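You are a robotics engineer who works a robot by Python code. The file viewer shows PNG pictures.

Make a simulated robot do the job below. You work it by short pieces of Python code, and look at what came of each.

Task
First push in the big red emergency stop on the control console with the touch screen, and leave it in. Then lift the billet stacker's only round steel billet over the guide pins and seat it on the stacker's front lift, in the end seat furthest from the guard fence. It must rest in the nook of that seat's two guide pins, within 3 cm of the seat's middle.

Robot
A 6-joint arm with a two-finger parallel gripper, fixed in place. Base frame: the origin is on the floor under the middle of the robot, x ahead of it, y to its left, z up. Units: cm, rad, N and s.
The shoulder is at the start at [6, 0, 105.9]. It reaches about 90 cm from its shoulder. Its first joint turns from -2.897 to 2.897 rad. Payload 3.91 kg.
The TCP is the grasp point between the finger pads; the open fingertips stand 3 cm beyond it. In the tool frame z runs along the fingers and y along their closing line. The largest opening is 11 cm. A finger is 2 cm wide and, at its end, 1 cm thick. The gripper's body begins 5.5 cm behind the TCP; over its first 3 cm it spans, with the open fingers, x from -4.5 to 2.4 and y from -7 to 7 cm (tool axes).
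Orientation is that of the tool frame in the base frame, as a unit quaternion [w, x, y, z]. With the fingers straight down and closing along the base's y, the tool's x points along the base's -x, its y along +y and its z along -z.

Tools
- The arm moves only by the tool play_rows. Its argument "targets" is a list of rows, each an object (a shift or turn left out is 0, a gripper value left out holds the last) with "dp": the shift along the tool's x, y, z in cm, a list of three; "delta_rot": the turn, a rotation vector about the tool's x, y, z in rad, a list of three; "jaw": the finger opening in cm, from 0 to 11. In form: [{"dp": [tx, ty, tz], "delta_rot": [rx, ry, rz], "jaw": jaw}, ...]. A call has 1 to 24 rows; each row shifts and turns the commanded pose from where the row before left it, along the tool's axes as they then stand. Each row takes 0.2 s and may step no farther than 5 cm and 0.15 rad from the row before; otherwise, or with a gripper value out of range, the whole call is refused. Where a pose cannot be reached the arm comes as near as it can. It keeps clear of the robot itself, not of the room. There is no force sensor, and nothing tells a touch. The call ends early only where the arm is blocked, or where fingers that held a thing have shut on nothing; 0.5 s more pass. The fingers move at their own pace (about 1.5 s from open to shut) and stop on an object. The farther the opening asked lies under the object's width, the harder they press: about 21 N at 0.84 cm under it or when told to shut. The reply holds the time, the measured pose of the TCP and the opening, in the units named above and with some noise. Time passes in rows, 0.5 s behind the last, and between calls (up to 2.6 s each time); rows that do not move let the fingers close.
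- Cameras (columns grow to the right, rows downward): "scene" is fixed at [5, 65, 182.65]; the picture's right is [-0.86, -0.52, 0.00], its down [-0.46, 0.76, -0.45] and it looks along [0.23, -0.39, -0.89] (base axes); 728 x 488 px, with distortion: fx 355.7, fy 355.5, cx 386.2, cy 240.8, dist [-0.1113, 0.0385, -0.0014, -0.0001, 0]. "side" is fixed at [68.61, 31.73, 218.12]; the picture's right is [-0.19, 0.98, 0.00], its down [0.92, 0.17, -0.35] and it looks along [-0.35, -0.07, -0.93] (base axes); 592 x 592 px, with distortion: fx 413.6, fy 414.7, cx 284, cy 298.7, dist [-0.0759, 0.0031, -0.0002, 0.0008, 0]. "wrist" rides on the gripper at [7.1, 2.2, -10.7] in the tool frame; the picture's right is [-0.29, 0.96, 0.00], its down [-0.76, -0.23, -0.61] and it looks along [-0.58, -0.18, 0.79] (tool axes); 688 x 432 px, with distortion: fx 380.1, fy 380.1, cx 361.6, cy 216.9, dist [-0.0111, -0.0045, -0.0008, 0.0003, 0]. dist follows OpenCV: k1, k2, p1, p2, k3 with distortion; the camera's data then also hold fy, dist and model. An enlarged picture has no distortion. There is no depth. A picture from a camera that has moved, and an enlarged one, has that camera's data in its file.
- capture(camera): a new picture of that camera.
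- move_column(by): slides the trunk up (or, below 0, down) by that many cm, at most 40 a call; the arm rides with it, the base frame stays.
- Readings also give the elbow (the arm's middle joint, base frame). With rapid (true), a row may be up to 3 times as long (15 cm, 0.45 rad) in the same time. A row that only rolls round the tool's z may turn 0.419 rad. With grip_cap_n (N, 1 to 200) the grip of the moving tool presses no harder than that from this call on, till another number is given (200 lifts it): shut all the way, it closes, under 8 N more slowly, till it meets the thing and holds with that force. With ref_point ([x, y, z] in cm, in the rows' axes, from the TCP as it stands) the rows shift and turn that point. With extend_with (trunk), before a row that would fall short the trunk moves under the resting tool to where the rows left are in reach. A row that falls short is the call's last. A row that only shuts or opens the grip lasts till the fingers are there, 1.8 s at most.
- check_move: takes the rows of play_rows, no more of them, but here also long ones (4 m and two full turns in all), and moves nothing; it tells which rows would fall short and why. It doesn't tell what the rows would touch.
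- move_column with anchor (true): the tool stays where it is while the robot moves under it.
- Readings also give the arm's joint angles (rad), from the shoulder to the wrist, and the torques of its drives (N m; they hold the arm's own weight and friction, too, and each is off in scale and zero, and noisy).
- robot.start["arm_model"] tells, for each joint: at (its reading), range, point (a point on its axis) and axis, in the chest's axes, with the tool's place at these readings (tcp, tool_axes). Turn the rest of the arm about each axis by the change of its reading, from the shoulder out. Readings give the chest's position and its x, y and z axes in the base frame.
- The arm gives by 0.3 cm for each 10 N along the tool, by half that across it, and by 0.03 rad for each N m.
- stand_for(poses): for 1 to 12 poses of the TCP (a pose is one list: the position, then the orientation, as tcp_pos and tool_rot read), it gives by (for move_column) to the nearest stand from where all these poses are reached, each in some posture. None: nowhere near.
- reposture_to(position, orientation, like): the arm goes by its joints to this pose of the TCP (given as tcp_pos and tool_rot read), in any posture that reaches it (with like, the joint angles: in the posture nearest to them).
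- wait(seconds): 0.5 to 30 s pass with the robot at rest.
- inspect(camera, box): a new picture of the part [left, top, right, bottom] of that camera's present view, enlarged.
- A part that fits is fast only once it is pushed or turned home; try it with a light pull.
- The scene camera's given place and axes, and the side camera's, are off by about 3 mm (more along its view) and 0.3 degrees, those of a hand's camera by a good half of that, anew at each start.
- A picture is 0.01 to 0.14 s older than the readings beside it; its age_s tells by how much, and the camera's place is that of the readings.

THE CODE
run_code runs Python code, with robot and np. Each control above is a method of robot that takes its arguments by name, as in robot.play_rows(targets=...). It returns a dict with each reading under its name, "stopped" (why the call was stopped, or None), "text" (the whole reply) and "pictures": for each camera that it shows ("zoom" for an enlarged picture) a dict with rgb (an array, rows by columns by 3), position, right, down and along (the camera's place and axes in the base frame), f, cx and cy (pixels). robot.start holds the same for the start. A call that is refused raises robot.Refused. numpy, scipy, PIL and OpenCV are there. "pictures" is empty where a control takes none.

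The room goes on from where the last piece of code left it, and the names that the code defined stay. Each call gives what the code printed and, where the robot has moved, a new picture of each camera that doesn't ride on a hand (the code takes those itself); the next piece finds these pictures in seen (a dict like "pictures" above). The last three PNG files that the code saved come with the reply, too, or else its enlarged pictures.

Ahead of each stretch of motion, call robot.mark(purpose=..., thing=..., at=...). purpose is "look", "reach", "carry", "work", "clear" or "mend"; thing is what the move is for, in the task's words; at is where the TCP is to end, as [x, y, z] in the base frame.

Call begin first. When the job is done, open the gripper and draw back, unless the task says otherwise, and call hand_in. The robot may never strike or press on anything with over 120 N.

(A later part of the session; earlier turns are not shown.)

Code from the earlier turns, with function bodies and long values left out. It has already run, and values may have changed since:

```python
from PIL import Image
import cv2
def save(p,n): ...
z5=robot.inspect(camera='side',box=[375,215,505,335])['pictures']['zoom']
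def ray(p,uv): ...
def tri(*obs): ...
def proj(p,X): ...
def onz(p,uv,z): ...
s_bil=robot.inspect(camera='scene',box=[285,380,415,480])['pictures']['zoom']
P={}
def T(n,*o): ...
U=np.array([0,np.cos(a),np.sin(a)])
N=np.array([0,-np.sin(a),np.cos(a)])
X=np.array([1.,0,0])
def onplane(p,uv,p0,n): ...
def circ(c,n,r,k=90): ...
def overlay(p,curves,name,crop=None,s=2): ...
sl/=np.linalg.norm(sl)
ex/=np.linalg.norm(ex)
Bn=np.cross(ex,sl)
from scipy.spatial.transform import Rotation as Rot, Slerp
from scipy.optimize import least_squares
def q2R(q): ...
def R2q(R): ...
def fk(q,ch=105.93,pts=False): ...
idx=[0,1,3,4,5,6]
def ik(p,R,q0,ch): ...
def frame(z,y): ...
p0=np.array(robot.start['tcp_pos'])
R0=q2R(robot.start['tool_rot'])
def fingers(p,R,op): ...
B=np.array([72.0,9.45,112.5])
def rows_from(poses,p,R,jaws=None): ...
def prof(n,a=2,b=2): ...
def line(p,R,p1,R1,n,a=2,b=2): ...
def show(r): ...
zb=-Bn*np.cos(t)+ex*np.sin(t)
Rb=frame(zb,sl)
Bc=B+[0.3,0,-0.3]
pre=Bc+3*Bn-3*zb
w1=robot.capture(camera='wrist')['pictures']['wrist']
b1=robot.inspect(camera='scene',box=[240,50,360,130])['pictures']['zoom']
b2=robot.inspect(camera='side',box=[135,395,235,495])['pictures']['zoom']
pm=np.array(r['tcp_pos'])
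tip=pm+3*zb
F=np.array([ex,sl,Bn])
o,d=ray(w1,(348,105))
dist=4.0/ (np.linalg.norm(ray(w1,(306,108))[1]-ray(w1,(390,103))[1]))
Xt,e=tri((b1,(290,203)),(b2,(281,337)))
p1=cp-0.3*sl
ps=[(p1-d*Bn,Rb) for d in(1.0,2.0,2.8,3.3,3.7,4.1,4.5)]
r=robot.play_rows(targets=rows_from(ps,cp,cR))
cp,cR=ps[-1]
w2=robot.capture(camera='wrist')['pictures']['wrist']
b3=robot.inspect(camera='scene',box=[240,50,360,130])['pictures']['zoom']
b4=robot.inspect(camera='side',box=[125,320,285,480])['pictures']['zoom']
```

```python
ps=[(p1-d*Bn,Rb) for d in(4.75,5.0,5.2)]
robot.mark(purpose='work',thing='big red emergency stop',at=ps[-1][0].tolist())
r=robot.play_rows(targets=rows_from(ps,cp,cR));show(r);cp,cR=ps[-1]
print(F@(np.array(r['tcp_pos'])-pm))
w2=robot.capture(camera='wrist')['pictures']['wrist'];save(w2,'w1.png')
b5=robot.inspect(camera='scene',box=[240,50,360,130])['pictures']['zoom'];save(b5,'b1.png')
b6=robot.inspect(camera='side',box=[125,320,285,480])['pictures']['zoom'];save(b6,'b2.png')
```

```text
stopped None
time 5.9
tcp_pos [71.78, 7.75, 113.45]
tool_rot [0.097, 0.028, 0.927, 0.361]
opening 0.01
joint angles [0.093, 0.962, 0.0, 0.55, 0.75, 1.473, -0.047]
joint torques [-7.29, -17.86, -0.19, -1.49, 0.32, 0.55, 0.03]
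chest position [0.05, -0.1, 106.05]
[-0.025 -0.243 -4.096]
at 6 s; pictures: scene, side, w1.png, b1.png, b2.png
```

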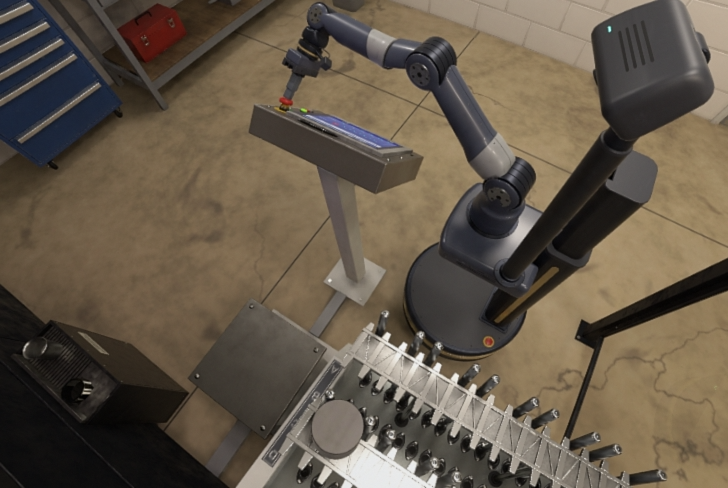

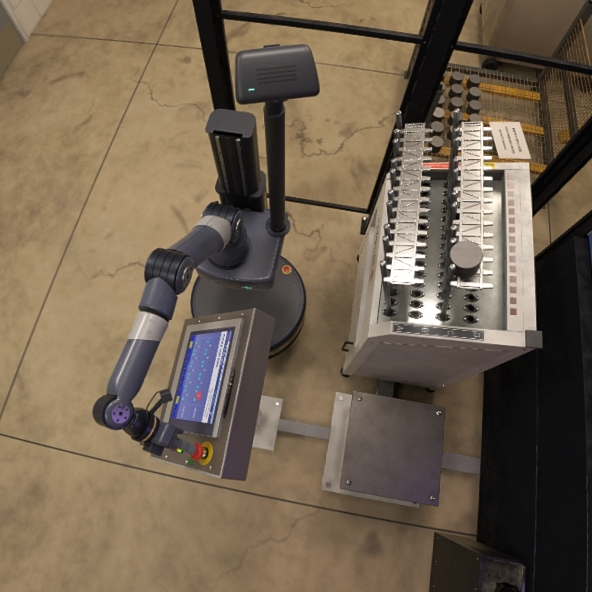

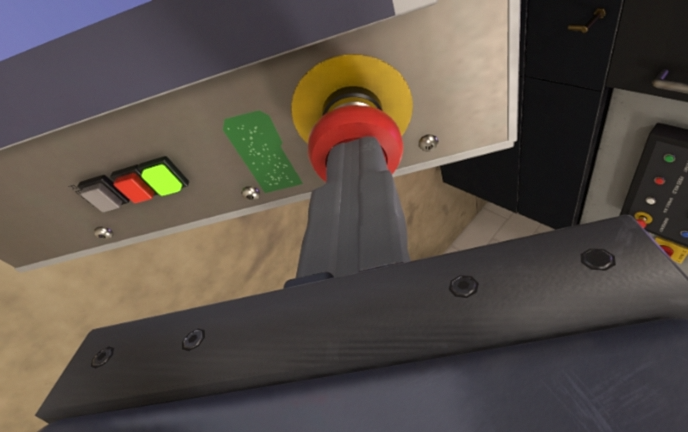

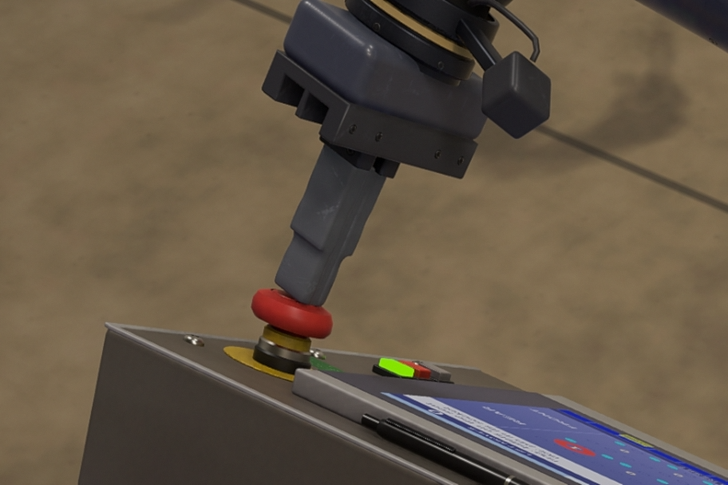

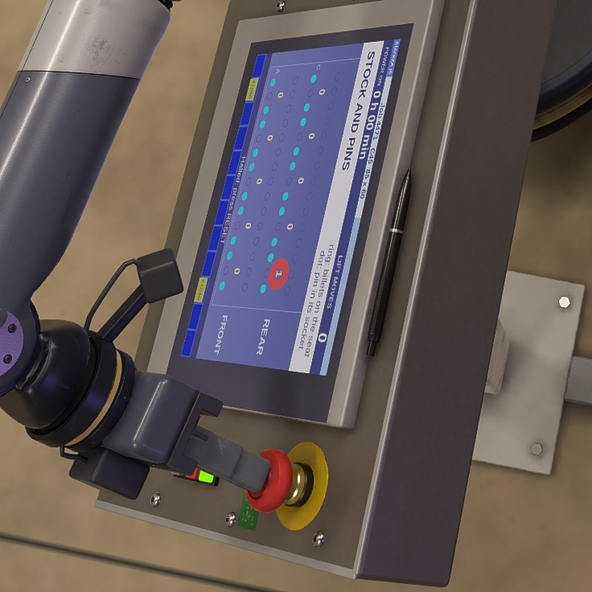

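```python
ps=[(p1-d*Bn,Rb) for d in(4.2,2.5,1.5)]
robot.mark(purpose='clear',thing='big red emergency stop',at=ps[-1][0].tolist())
r=robot.play_rows(targets=rows_from(ps,cp,cR));show(r);cp,cR=ps[-1]
print(F@(np.array(r['tcp_pos'])-pm))
b7=robot.inspect(camera='scene',box=[240,50,360,130])['pictures']['zoom']
Image.fromarray(cv2.resize(np.hstack([b['rgb'][200:400,210:370] for b in(b1,b5,b7)]).astype(np.uint8),None,fx=2.5,fy=2.5,interpolation=cv2.INTER_CUBIC)).save('b1.png')
b8=robot.inspect(camera='side',box=[125,320,285,480])['pictures']['zoom'];save(b8,'b2.png')
```

```text
stopped None
time 7.0
tcp_pos [71.83, 6.08, 115.31]
tool_rot [0.094, 0.029, 0.928, 0.361]
opening 0.01
joint angles [0.122, 0.97, 0.0, 0.473, 0.75, 1.55, -0.019]
joint torques [0.16, -32.23, -0.19, -10.69, 0.63, -0.17, 0.13]
chest position [0.15, -0.03, 105.85]
[-0.004 -0.224 -1.596]
at 7 s; pictures: scene, side, b1.png, b2.png
```

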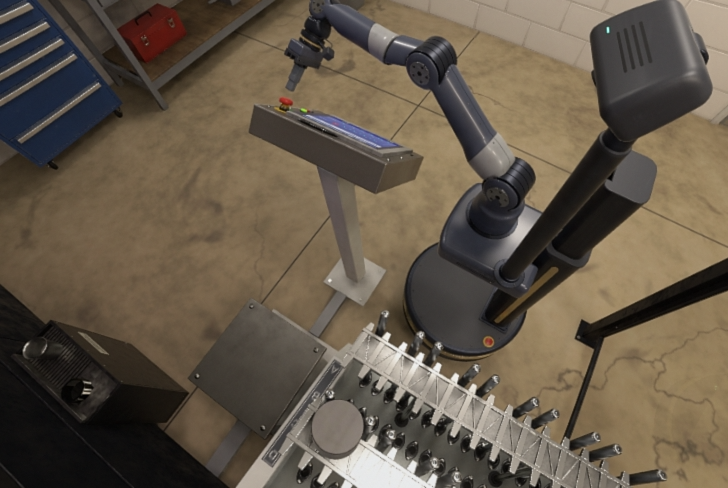

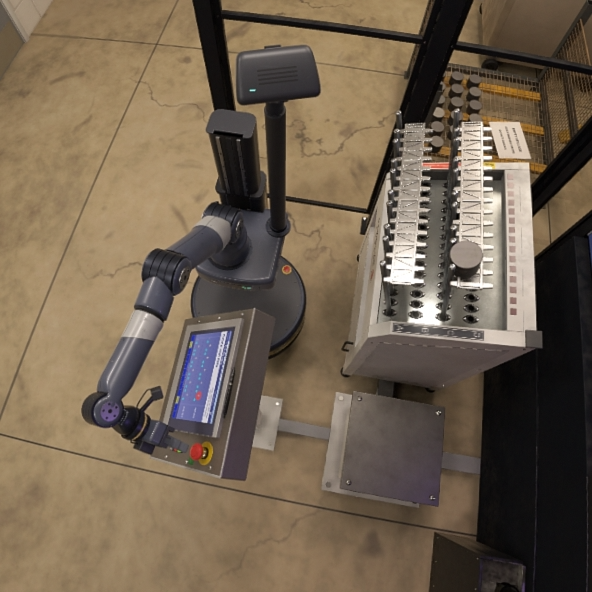

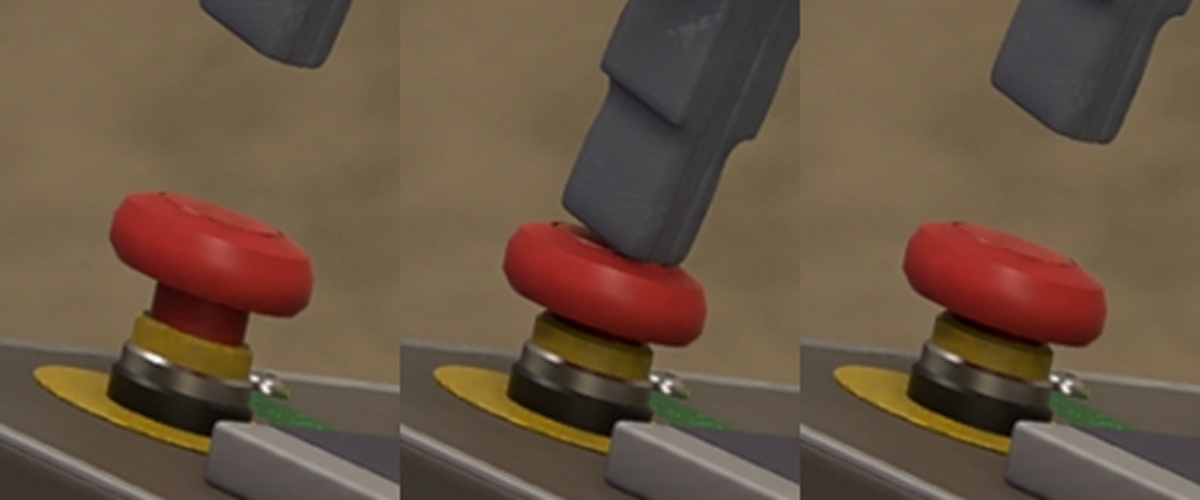

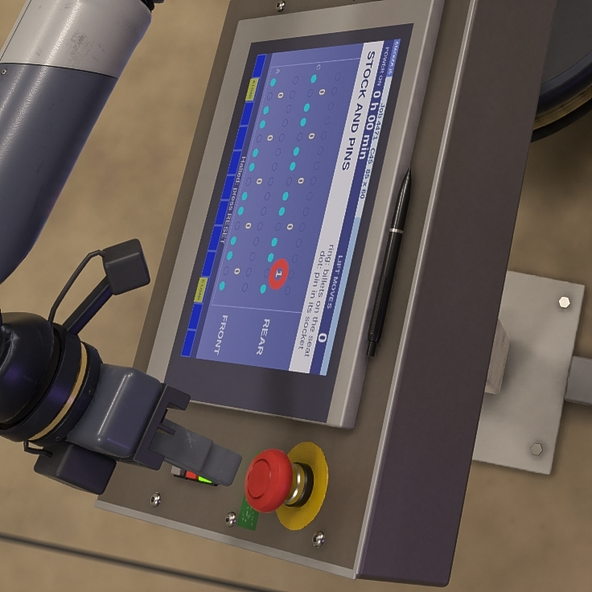

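```python
t=np.radians(10);zg=-N*np.cos(t)+U*np.sin(t);Rg=frame(zg,[-1,0,0])
shift=(P['A1']+P['A2']+P['A3']-P['C1']-P['C2']-P['C3'])/3;print(shift,shift@U,shift@N)
G=P['bil']-2.2*N
keys=[G+9*N,G,G+8.5*N,G+8.5*N+shift,G+shift]
print(robot.stand_for(poses=[list(map(float,k))+list(map(float,R2q(Rg))) for k in keys])['text'])
robot.mark(purpose='reach',thing='round steel billet',at=(G+9*N).tolist())
r=robot.move_column(by=9);show(r);print(r['trunk travel left (down, up)'])
cp=cp+[0.1,-0.2,9];print(cp)
print(robot.check_move(targets=rows_from([(k,Rg) for k in keys],cp,cR))['text'])
ps=line(cp,cR,G+9*N,Rg,22)
ps=[(p+np.array([3,3,2.])*np.sin(np.pi*s),R) for (p,R),s in zip(ps,prof(22))]
rows=rows_from(ps,cp,cR,[None]*6+[11]*16)
print(max(np.linalg.norm(x['dp']) for x in rows),max(np.linalg.norm(x['delta_rot']) for x in rows));print(robot.check_move(targets=rows)['text'])
q=r['joint angles']
for p,R in ps[::3]+[(k,Rg) for k in keys]:
    q,e=ik(p,R,q,114.93);print(p,q,round(e,2),fk(q,114.93,True)[2][3])
```

```text
[ -0.124 -17.553  -4.729] -18.178409556756762 0.006845042429582684
by: None
stopped None
time 8.6
tcp_pos [71.82, 5.98, 124.23]
tool_rot [0.094, 0.029, 0.928, 0.361]
opening 0.01
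joint angles [0.122, 0.974, 0.0, 0.473, 0.75, 1.548, -0.021]
joint torques [0.17, -33.23, -0.2, -10.0, 0.62, -0.18, 0.13]
chest position [0.18, 0.06, 115.03]
[-58.9, 0.1]
[ 71.832   6.03  124.274]
every row is in reach
4.449896262793489 0.08098482836902585
every row is in reach
[ 70.972   7.23  124.429] [ 0.103  0.942  0.     0.525  0.746  1.526 -0.044] 0.0 [ 33.523  -2.893 138.781]
[ 64.041  16.78  125.635] [-0.062  0.719  0.     0.865  0.716  1.379 -0.207] 0.0 [ 27.667   1.285 144.316]
[ 55.952  27.233 126.797] [-0.289  0.56   0.     1.065  0.658  1.257 -0.281] 0.0 [ 22.102   4.726 147.377]
[ 47.335  37.157 127.607] [-0.553  0.476  0.     1.147  0.559  1.162 -0.274] 0.0 [ 17.915   7.286 148.681]
[ 38.071  46.435 127.986] [-0.835  0.468  0.     1.129  0.418  1.107 -0.208] 0.0 [ 15.212  10.106 148.797]
[ 28.186  55.092 127.951] [-1.109  0.542  0.     1.003  0.257  1.12  -0.125] 0.0 [ 13.211  14.443 147.685]
[ 17.838  63.286 127.607] [-1.353  0.712  0.     0.73   0.111  1.234 -0.074] 0.0 [ 10.651  20.947 144.466]
[ 10.808  68.618 127.291] [-1.491  0.916  0.     0.377  0.034  1.412 -0.078] 0.0 [  8.159  26.894 139.508]
[ 10.808  68.618 127.291] [-1.491  0.916  0.     0.377  0.034  1.412 -0.078] 0.0 [  8.159  26.894 139.508]
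[ 10.808  70.962 118.602] [-1.494  0.99   0.     0.501  0.035  1.215 -0.082] 0.0 [  8.212  28.631 137.45 ]
[ 10.808  68.748 126.808] [-1.491  0.918  0.     0.388  0.034  1.399 -0.078] 0.0 [  8.159  26.945 139.452]
[ 10.685  51.195 122.079] [-1.461  0.371  0.     1.391  0.057  0.945 -0.133] 0.0 [  7.137  10.27  149.962]
[ 10.685  53.41  113.873] [-1.467  0.511  0.     1.457  0.065  0.74  -0.143] 0.0 [  7.579  15.033 148.172]
at 9 s; pictures: scene, side
```

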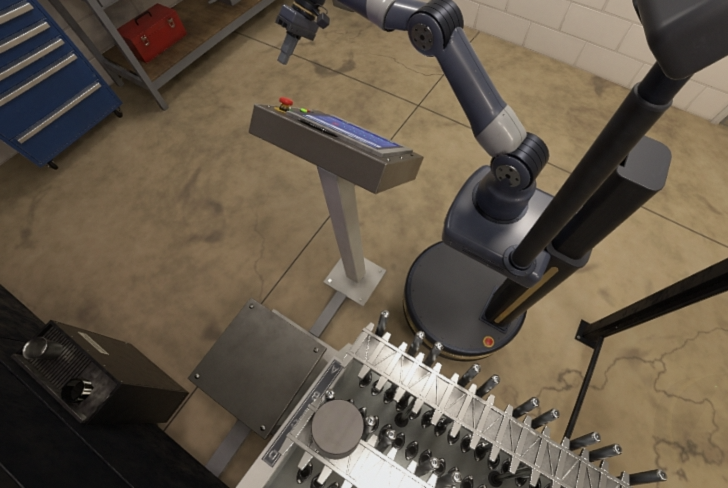

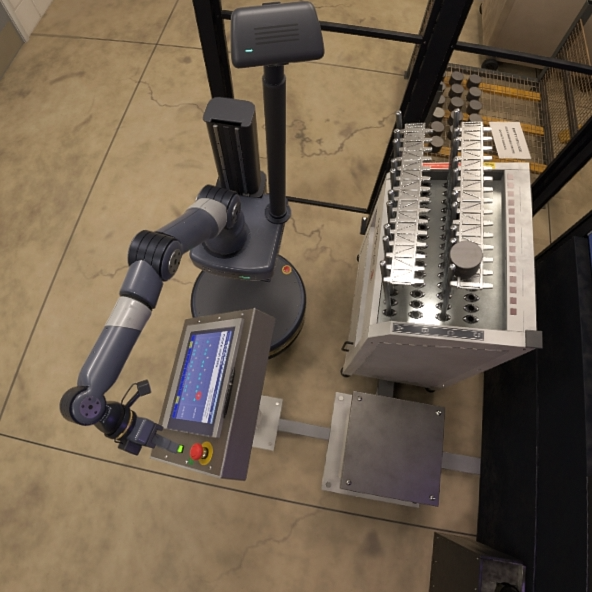

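```python
robot.mark(purpose='reach',thing='round steel billet',at=ps[-1][0].tolist())
r=robot.play_rows(targets=rows);show(r);cp,cR=ps[-1];print(cp)
w3=robot.capture(camera='wrist')['pictures']['wrist'];Image.fromarray(cv2.resize(w3['rgb'].astype(np.uint8),None,fx=2,fy=2,interpolation=cv2.INTER_CUBIC)).save('w1.png')
c1=robot.inspect(camera='scene',box=[270,310,470,488])['pictures']['zoom'];save(c1,'b1.png')
c2=robot.inspect(camera='side',box=[395,190,525,320])['pictures']['zoom'];save(c2,'b2.png')
```

```text
stopped None
time 14.1
tcp_pos [10.62, 68.52, 127.38]
tool_rot [-0.153, 0.69, -0.69, -0.155]
opening 11.01
joint angles [-1.492, 0.894, 0.0, 0.414, 0.035, 1.396, -0.077]
joint torques [0.6, -32.37, -0.21, -10.44, 0.15, -0.76, 0.06]
chest position [-0.03, 0.34, 114.93]
[ 10.808  68.618 127.291]
at 14 s; pictures: scene, side, w1.png, b1.png, b2.png
```

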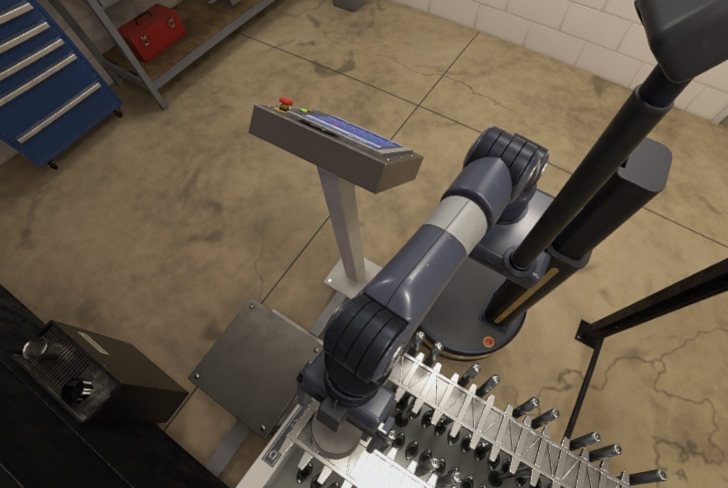

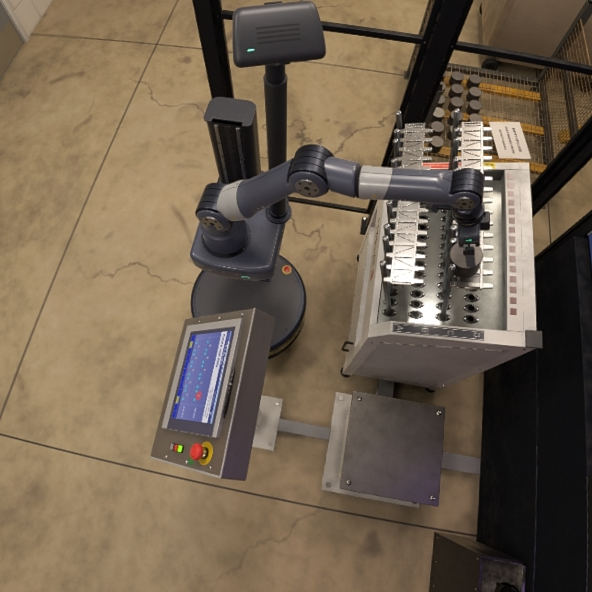

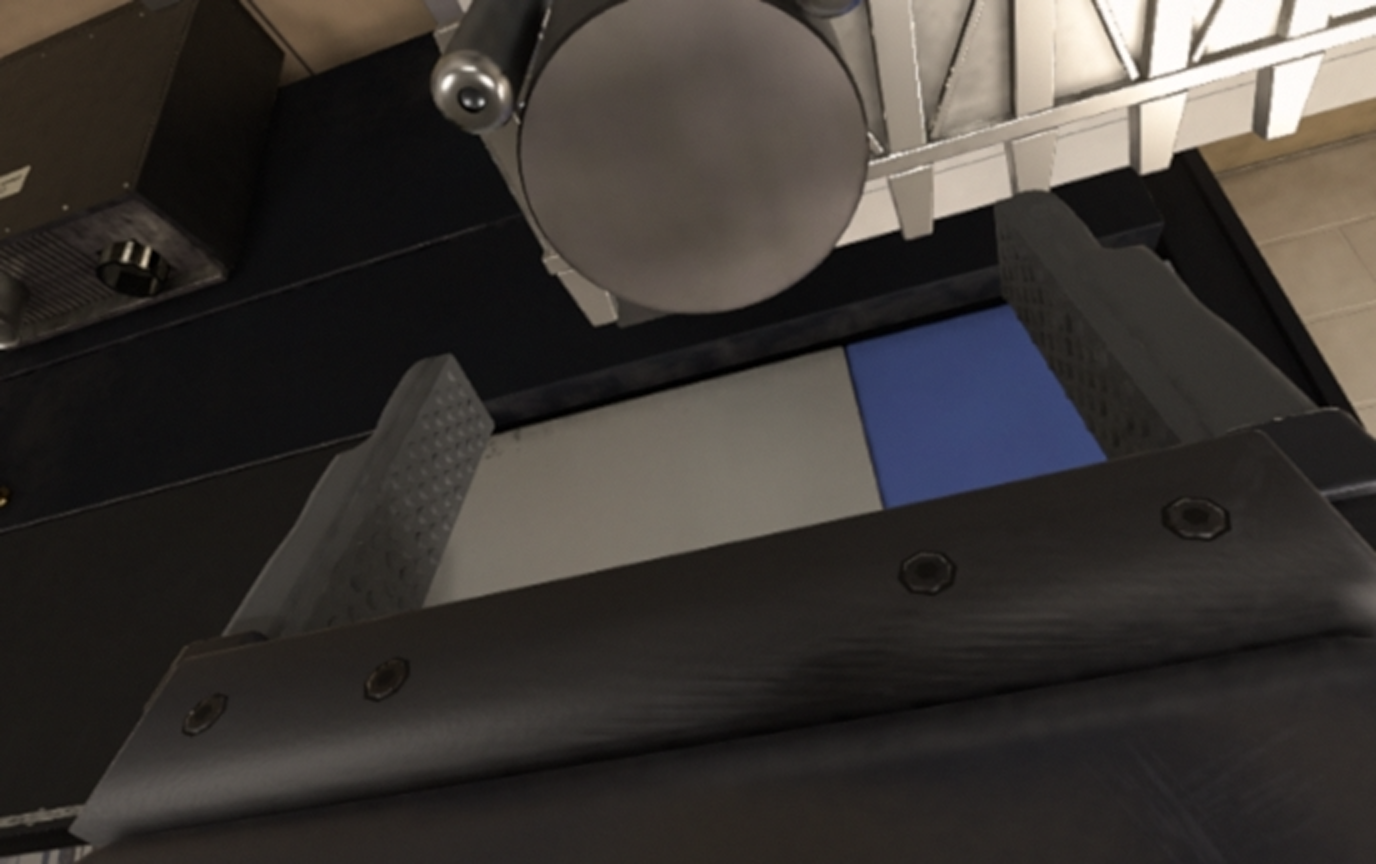

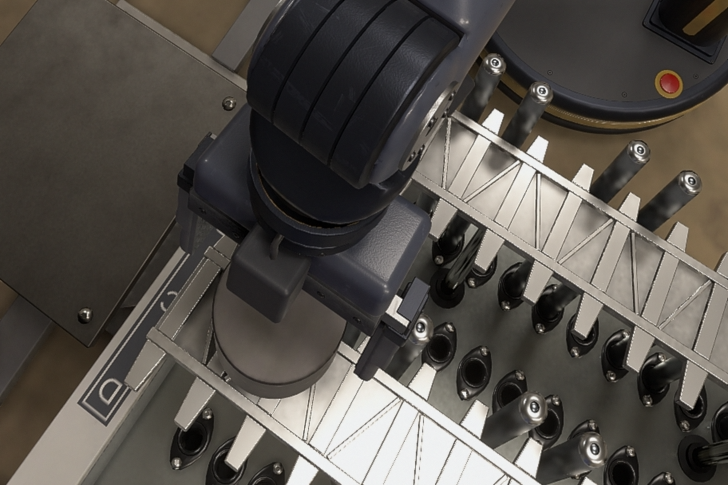

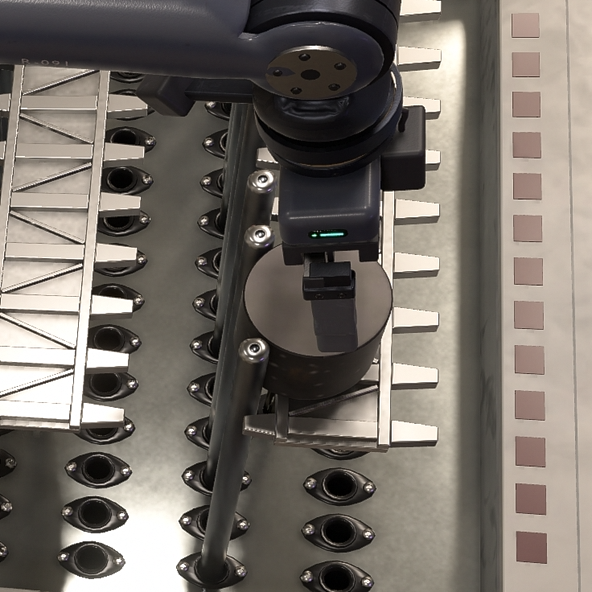

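```python
S=np.array([X,U,N])
rim=np.array([(518,150),(530,85),(575,27),(525,200),(560,257),(620,298),(700,314),(770,297),(830,252),(860,200),(869,150),(850,75),(800,18)])/2-.25
def fitrim(p,rim,c0):
    f=lambda c:[np.linalg.norm(onplane(p,uv,c,N)-c)-4.25 for uv in rim]
    s=least_squares(f,c0);return s.x,s.fun
c,e=fitrim(w3,rim,P['bil']);print(c,e,S@(c-P['bil']))
pm=np.array(r['tcp_pos']);print('rel tcp',S@(c-pm))
print(tri((w3,(235.5,49)),(z5,(347,258)),(s_bil,(279,62))),tri((w3,(235.5,49)),(z5,(347,258))))
Rm=q2R(r['tool_rot'])
overlay(w3,fingers(pm,Rm,11)+[circ(P['bil']-.1*N,N,4.25),circ(P['C1']-.5*N,N,1.0,20)],'w1.png')
overlay(c2,fingers(pm,Rm,11)+[circ(P['bil']-.1*N,N,4.25),circ(P['bil']-6*N,N,4.25)],'b2.png',(200,180,450,460),3)
overlay(c1,fingers(pm,Rm,11)+[circ(P['bil']-.1*N,N,4.25),circ(P['bil']-6*N,N,4.25)],'b1.png',(140,160,460,420),3)
```

```text
[ 10.96   70.67  119.573] [-0.015  0.015 -0.016  0.027  0.01  -0.03   0.007 -0.006  0.001  0.005
  0.013 -0.003 -0.008] [ 0.151 -0.029 -1.186]
rel tcp [ 0.34   0.042 -8.098]
(array([ 14.731,  66.823, 119.924]), [0.16, 0.19, 0.13]) (array([ 14.652,  66.897, 119.814]), [0.15, 0.15])
at 14 s; pictures: w1.png, b2.png, b1.png
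```

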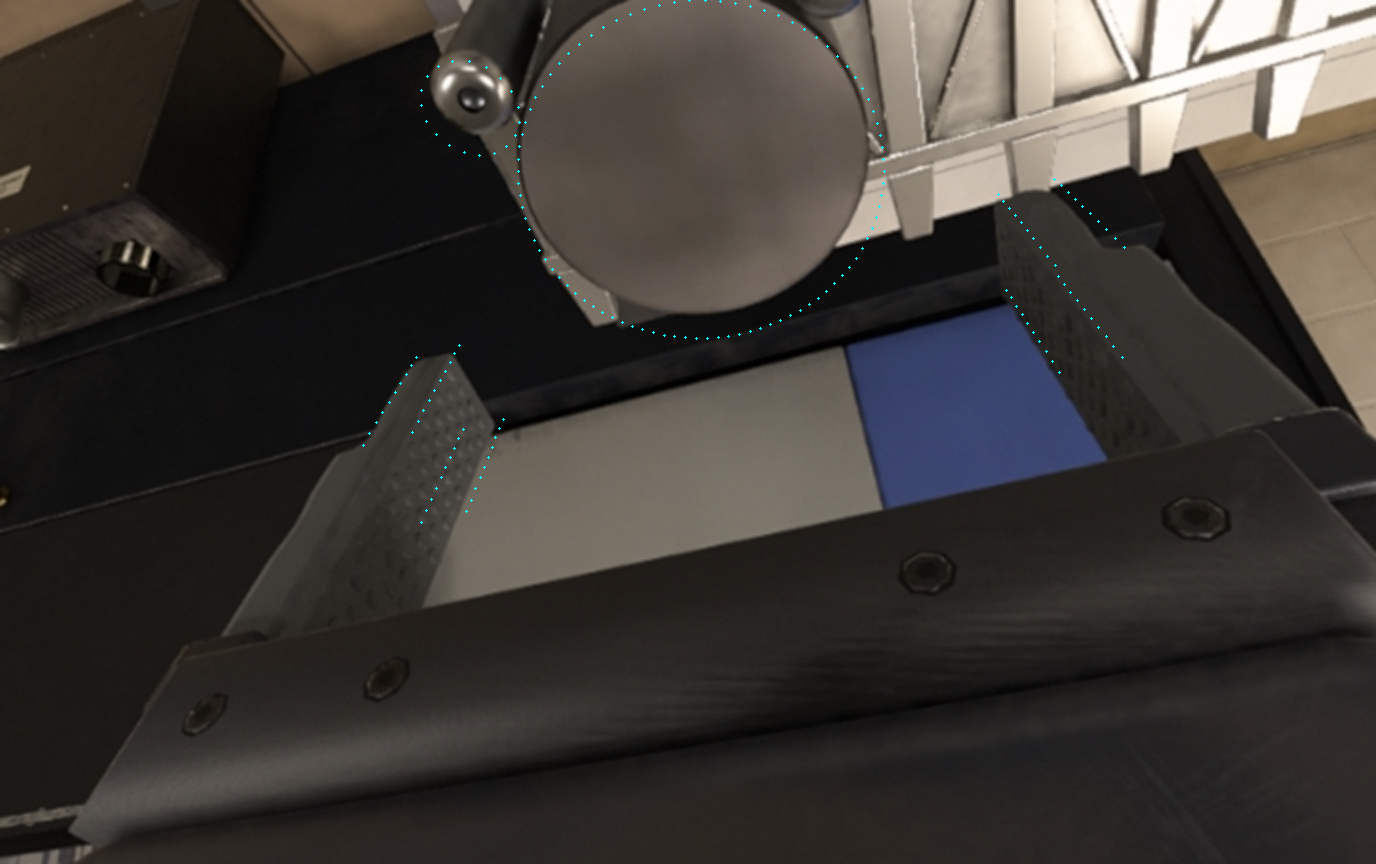

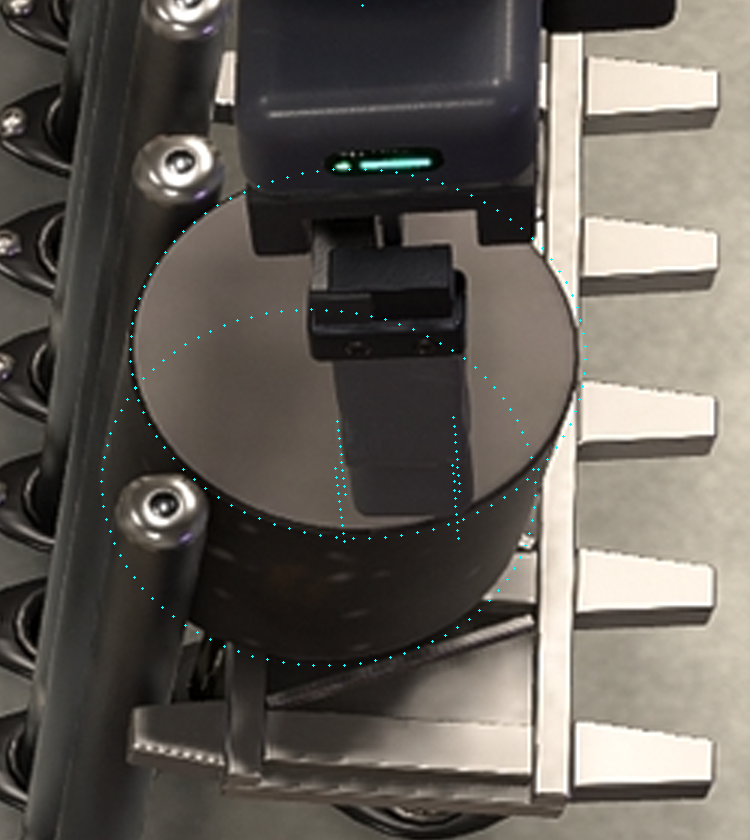

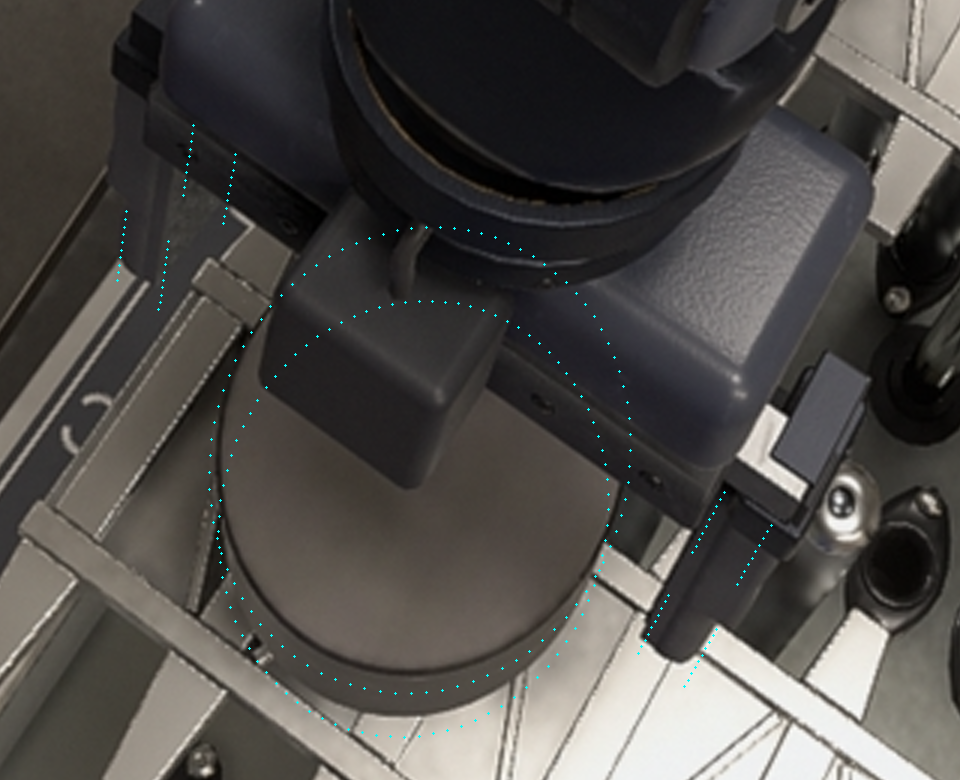

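```python
g=cp+0.25*X-0.05*U-9.6*N
ps=line(cp,cR,g,Rg,6,1,2)
rows=rows_from(ps,cp,cR)+[{'jaw':0}]
robot.mark(purpose='reach',thing='round steel billet',at=g.tolist())
r=robot.play_rows(targets=rows);show(r);cp,cR=ps[-1];print(cp);r_g=r
w4=robot.capture(camera='wrist')['pictures']['wrist'];save(w4,'w1.png')
c1=robot.inspect(camera='scene',box=[270,310,470,488])['pictures']['zoom'];save(c1,'b1.png')
c2=robot.inspect(camera='side',box=[415,210,515,310])['pictures']['zoom'];save(c2,'b2.png')
```

```text
stopped None
time 16.8
tcp_pos [10.77, 71.0, 117.95]
tool_rot [-0.152, 0.691, -0.689, -0.153]
opening 8.49
joint angles [-1.492, 0.977, 0.0, 0.539, 0.04, 1.187, -0.087]
joint torques [2.49, -31.98, -0.21, -10.55, -0.38, -0.73, 0.08]
chest position [-0.08, 0.32, 114.93]
[ 11.058  71.07  118.009]
at 17 s; pictures: scene, side, w1.png, b1.png, b2.png
```

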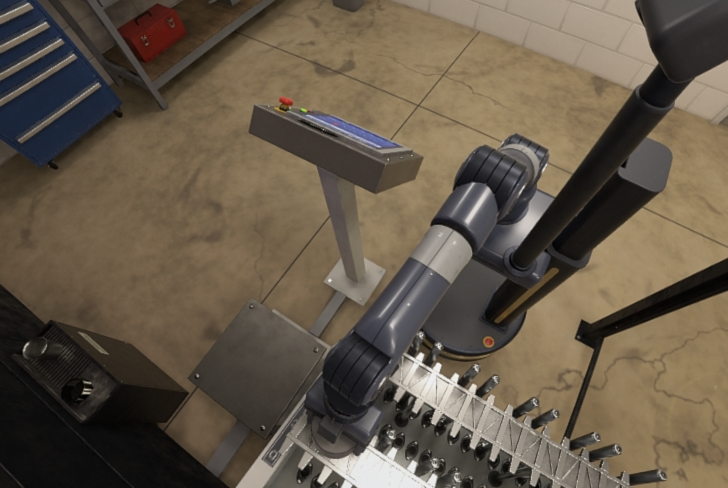

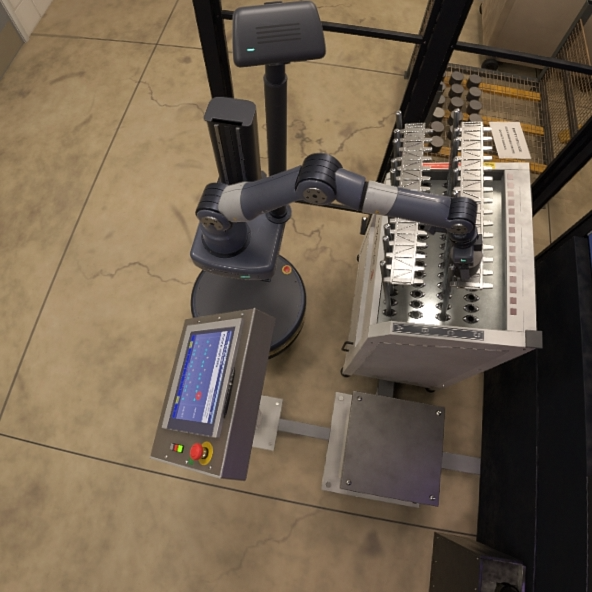

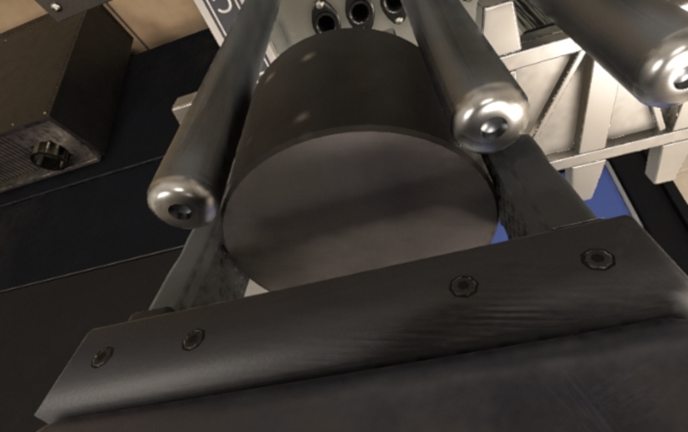

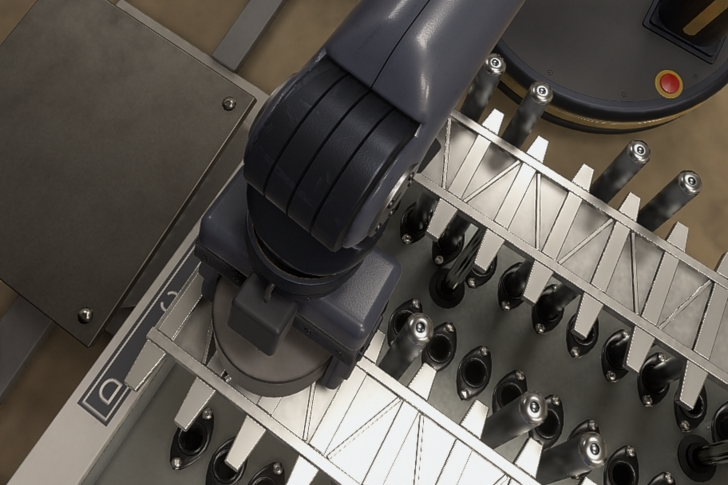

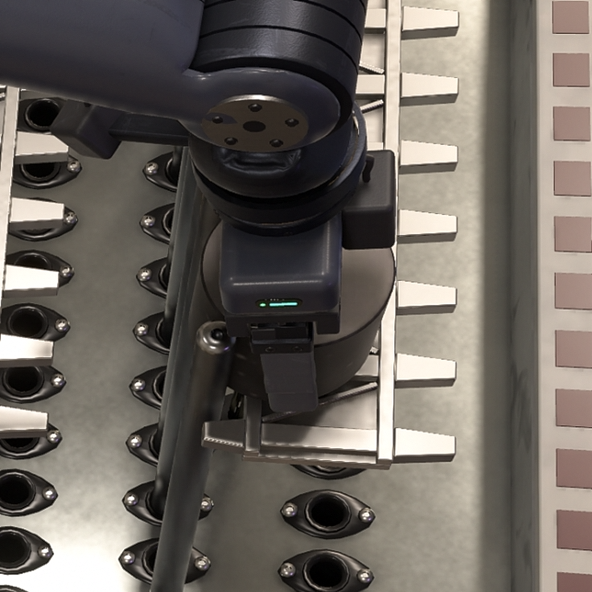

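```python
place=g+shift
robot.mark(purpose='carry',thing='round steel billet',at=place.tolist())
ps=[(g+n*N+u*U-0.1*X*u/0.5,Rg) for n,u in((0.3,.1),(0.7,.2),(1.2,.3),(1.8,.4),(2.4,.5),(2.8,.5))]
r=robot.play_rows(targets=rows_from(ps,cp,cR));show(r);cp,cR=ps[-1];print(S@(np.array(r['tcp_pos'])-r_g['tcp_pos']))
w5=robot.capture(camera='wrist')['pictures']['wrist']
Image.fromarray(np.vstack([w4['rgb'],w5['rgb']]).astype(np.uint8)).save('w1.png')
```

```text
stopped None
time 18.5
tcp_pos [10.84, 70.93, 120.17]
tool_rot [-0.151, 0.692, -0.689, -0.153]
opening 8.44
joint angles [-1.492, 0.97, 0.0, 0.485, 0.037, 1.25, -0.086]
joint torques [0.38, -54.98, -0.22, -22.66, 0.29, -2.88, 0.04]
chest position [-0.1, 0.39, 114.91]
[0.07  0.511 2.162]
at 18 s; pictures: scene, side, w1.png
```

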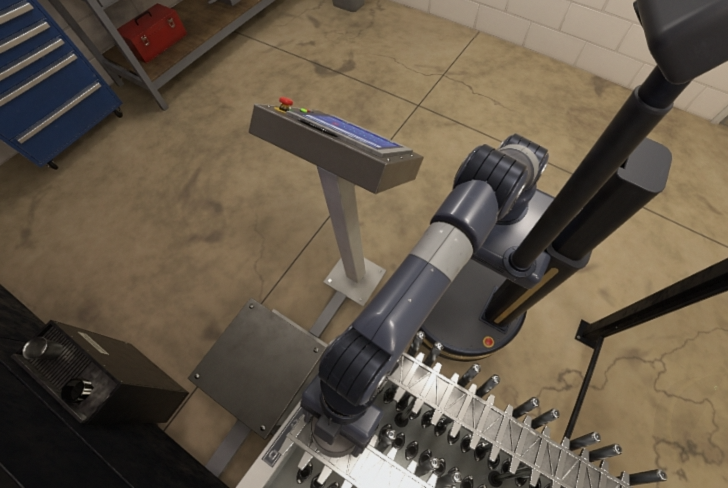

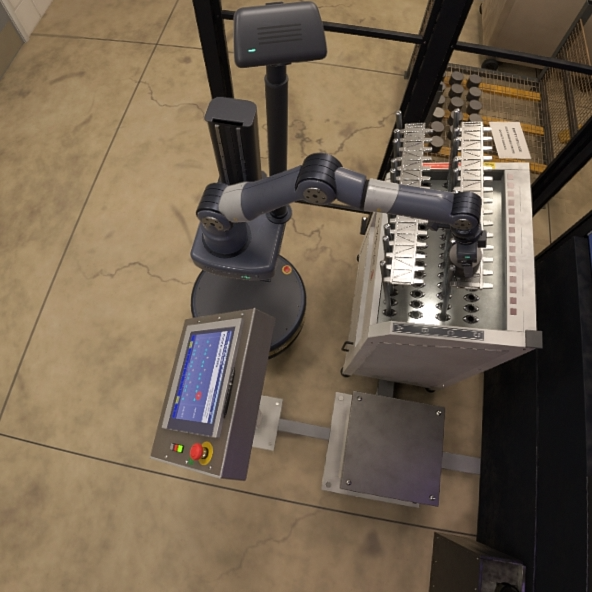

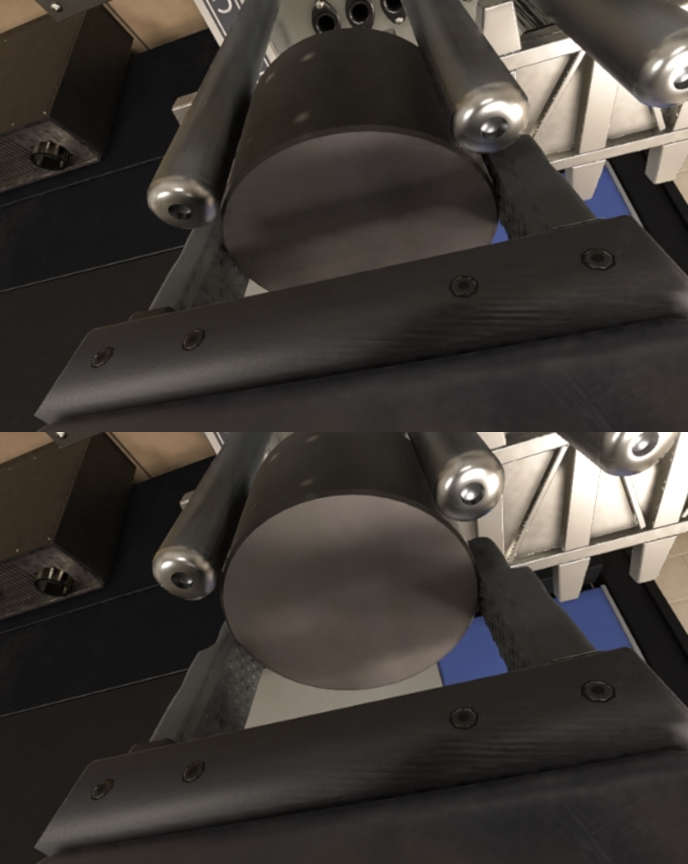

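```python
rr=robot.capture(camera='wrist');print(rr['text']);w6=rr['pictures']['wrist']
Image.fromarray(cv2.resize(w6['rgb'].astype(np.uint8),None,fx=2,fy=2,interpolation=cv2.INTER_CUBIC)).save('w1.png')
c3=robot.inspect(camera='side',box=[415,210,515,310])['pictures']['zoom']
Image.fromarray(np.hstack([c2['rgb'],c3['rgb']]).astype(np.uint8)).save('b2.png')
c4=robot.inspect(camera='scene',box=[285,380,415,480])['pictures']['zoom']
Image.fromarray(np.hstack([s_bil['rgb'],c4['rgb']]).astype(np.uint8)).save('b1.png')
def jac(q):
    p,R=fk(q);J=np.zeros((6,7))
    for i in idx:
        d=np.zeros(7);d[i]=1e-5;p2,R2=fk(np.array(q)+d);J[:3,i]=(p2-p)/1e-5/100;J[3:,i]=Rot.from_matrix(R2@R.T).as_rotvec()/1e-5
    return J
J=jac(r['joint angles']);print(J)
dt=np.array(r['joint torques'])-np.array([0.5,-32.5,-0.21,-10.5,0.15,-0.75,0.06]);print(dt)
print(np.linalg.lstsq(J[:3].T,dt,rcond=None))
```

```text
taken
[[ 0.706  0.004  0.    -0.014 -0.194 -0.017 -0.   ]
 [-0.049  0.054  0.    -0.176  0.014 -0.185 -0.   ]
 [-0.    -0.707  0.    -0.424  0.007 -0.087 -0.   ]
 [-0.    -0.997  0.    -0.997  0.078 -0.997 -0.002]
 [ 0.     0.079  0.     0.079  0.99   0.074  0.425]
 [-1.     0.     0.     0.     0.116  0.037 -0.905]]
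[ -0.12 -22.48  -0.01 -12.16   0.14  -2.13  -0.02]
(array([-0.449, -4.662, 31.255]), array([0.182]), np.int32(3), array([0.832, 0.733, 0.253]))
at 18 s; pictures: w1.png, b2.png, b1.png
```

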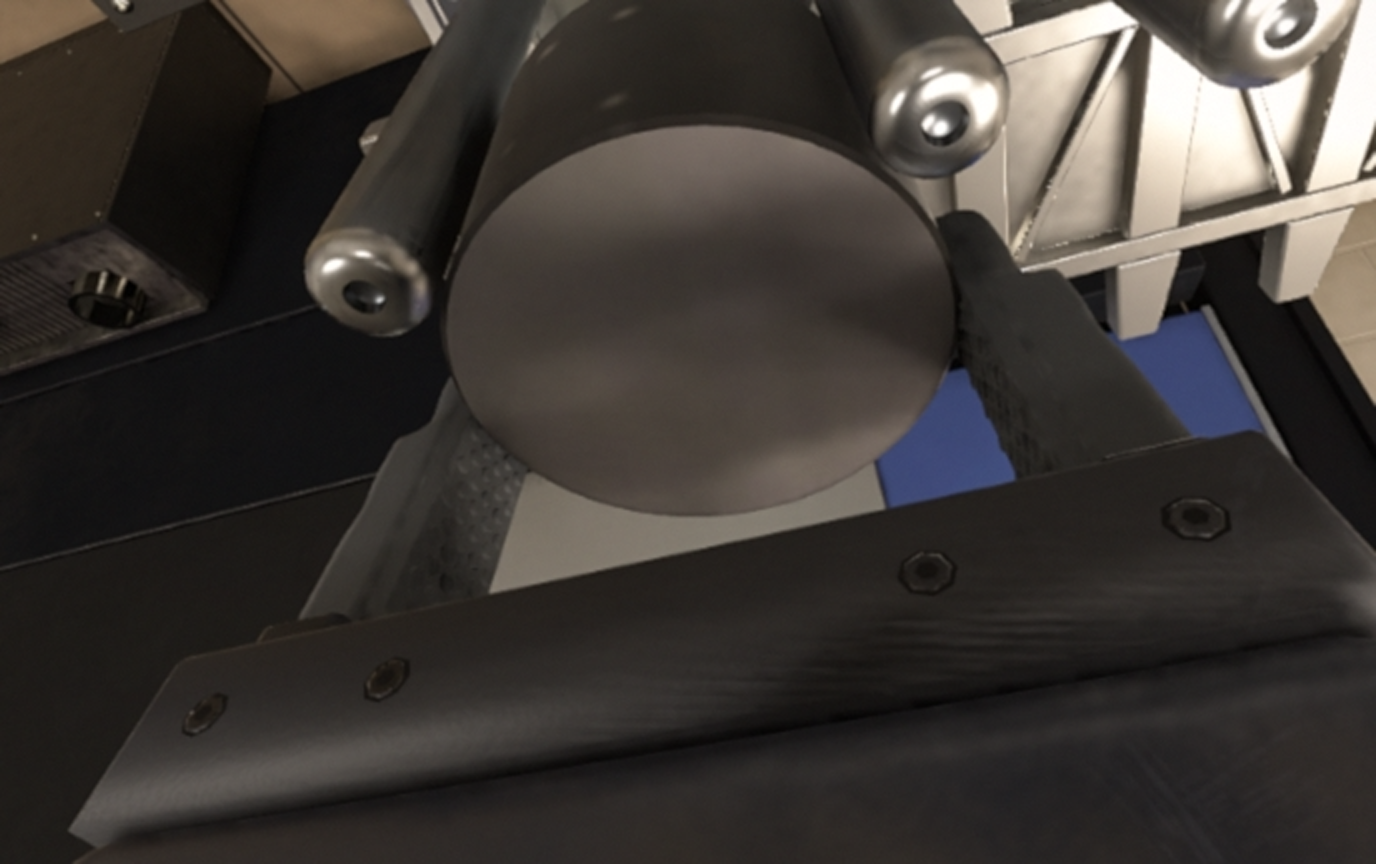

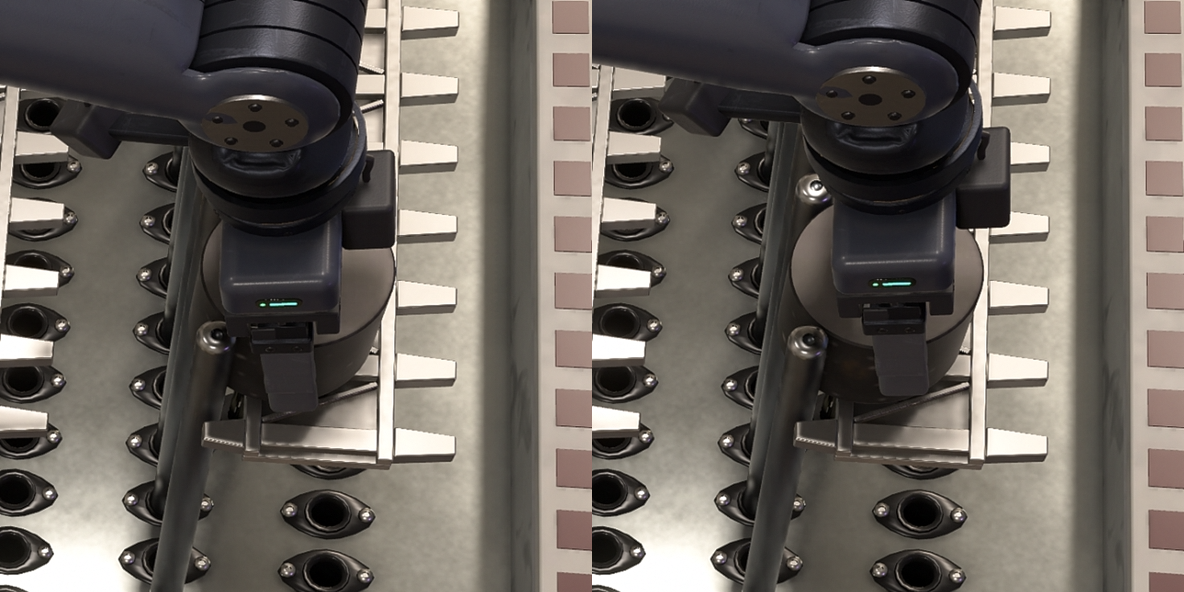

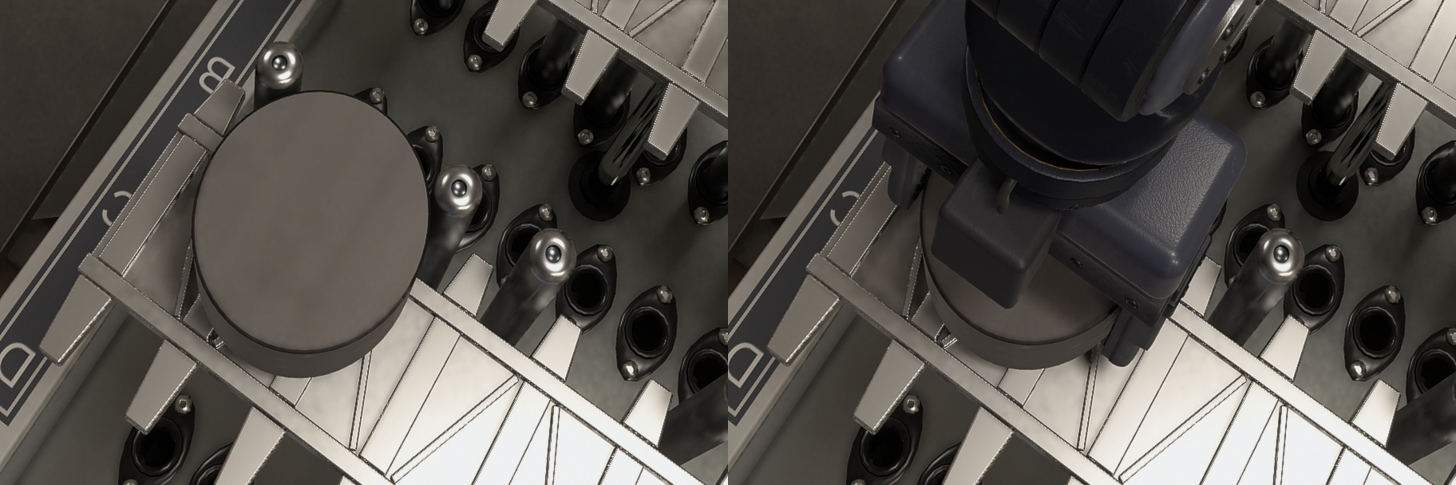

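```python
rim6=np.array([(444,320),(460,250),(510,190),(590,140),(700,124),(800,138),(880,180),(935,240),(955,305),(940,380),(880,456),(800,500),(705,516),(610,503),(528,468),(465,405)])/2-.25
def fit5(p,rim,c0,rad=4.12):
    def f(x):
        n=N+x[3]*X+x[4]*U;n/=np.linalg.norm(n)
        return [np.linalg.norm(onplane(p,uv,x[:3],n)-x[:3])-rad for uv in rim]
    s=least_squares(f,np.r_[c0,0,0]);return s.x,np.abs(s.fun).max()
x6,e=fit5(w6,rim6,P['bil']);print(x6,e,S@(x6[:3]-r['tcp_pos']))
rim4=np.array([(223,225),(232,190),(265,156),(310,136),(360,131),(410,138),(460,157),(490,185),(499,215),(492,243),(232,260),(250,281),(268,292)])
x4,e=fit5(w4,rim4,P['bil']);print(x4,e,S@(x4[:3]-r_g['tcp_pos']))
x3,e=fit5(w3,rim,P['bil'],4.17);print(x3,e)
print(S@(x6[:3]-x4[:3]))
C1,e=tri((w3,(235.5,49)),(w4,(181,212)),(w6,(182,148)),(z5,(347,258)));print(C1,e)
C2,e=tri((w4,(492,128)),(w6,(471,62)),(z5,(352,143)));print(C2,e)
Image.fromarray(cv2.resize(w4['rgb'].astype(np.uint8),None,fx=2,fy=2,interpolation=cv2.INTER_CUBIC)).save('w1.png')
print(r['text']);print(r_g['text'])
```

```text
[ 11.01   70.254 119.872   0.013   0.004] 0.045504307577235004 [ 0.17  -0.73  -0.112]
[ 11.001  70.318 119.867   0.015  -0.016] 0.06172382736037196 [ 0.231 -0.159  2.029]
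[ 10.914  70.408 119.877   0.004   0.009] 0.023379664438389014
[ 0.009 -0.061  0.021]
[ 14.689  66.863 119.684] [0.06, 0.18, 0.13, 0.26]
[  6.86   66.975 119.564] [0.25, 0.08, 0.31]
time: 18.5
tcp_pos: [10.84, 70.93, 120.17]
tool_rot: [-0.151, 0.692, -0.689, -0.153]
opening: 8.44
joint angles: [-1.492, 0.97, 0.0, 0.485, 0.037, 1.25, -0.086]
joint torques: [0.38, -54.98, -0.22, -22.66, 0.29, -2.88, 0.04]
elbow: [8.16, 28.01, 137.81]
joints allow a turn about the tool's z of: [2.967, -2.793]
trunk travel left (down, up): [-58.9, 0.1]
chest position: [-0.1, 0.39, 114.91]
chest axes: [[1.0, 0.0, 0.0], [0.0, 1.0, -0.0032], [0.0, 0.0032, 1.0]]
time: 16.8
tcp_pos: [10.77, 71.0, 117.95]
tool_rot: [-0.152, 0.691, -0.689, -0.153]
opening: 8.49
joint angles: [-1.492, 0.977, 0.0, 0.539, 0.04, 1.187, -0.087]
joint torques: [2.49, -31.98, -0.21, -10.55, -0.38, -0.73, 0.08]
elbow: [8.0, 28.37, 137.76]
joints allow a turn about the tool's z of: [2.967, -2.793]
trunk travel left (down, up): [-58.9, 0.1]
chest position: [-0.08, 0.32, 114.93]
chest axes: [[1.0, 0.0, 0.0006], [0.0, 1.0, -0.0019], [-0.0006, 0.0019, 1.0]]
at 18 s; pictures: w1.png
```

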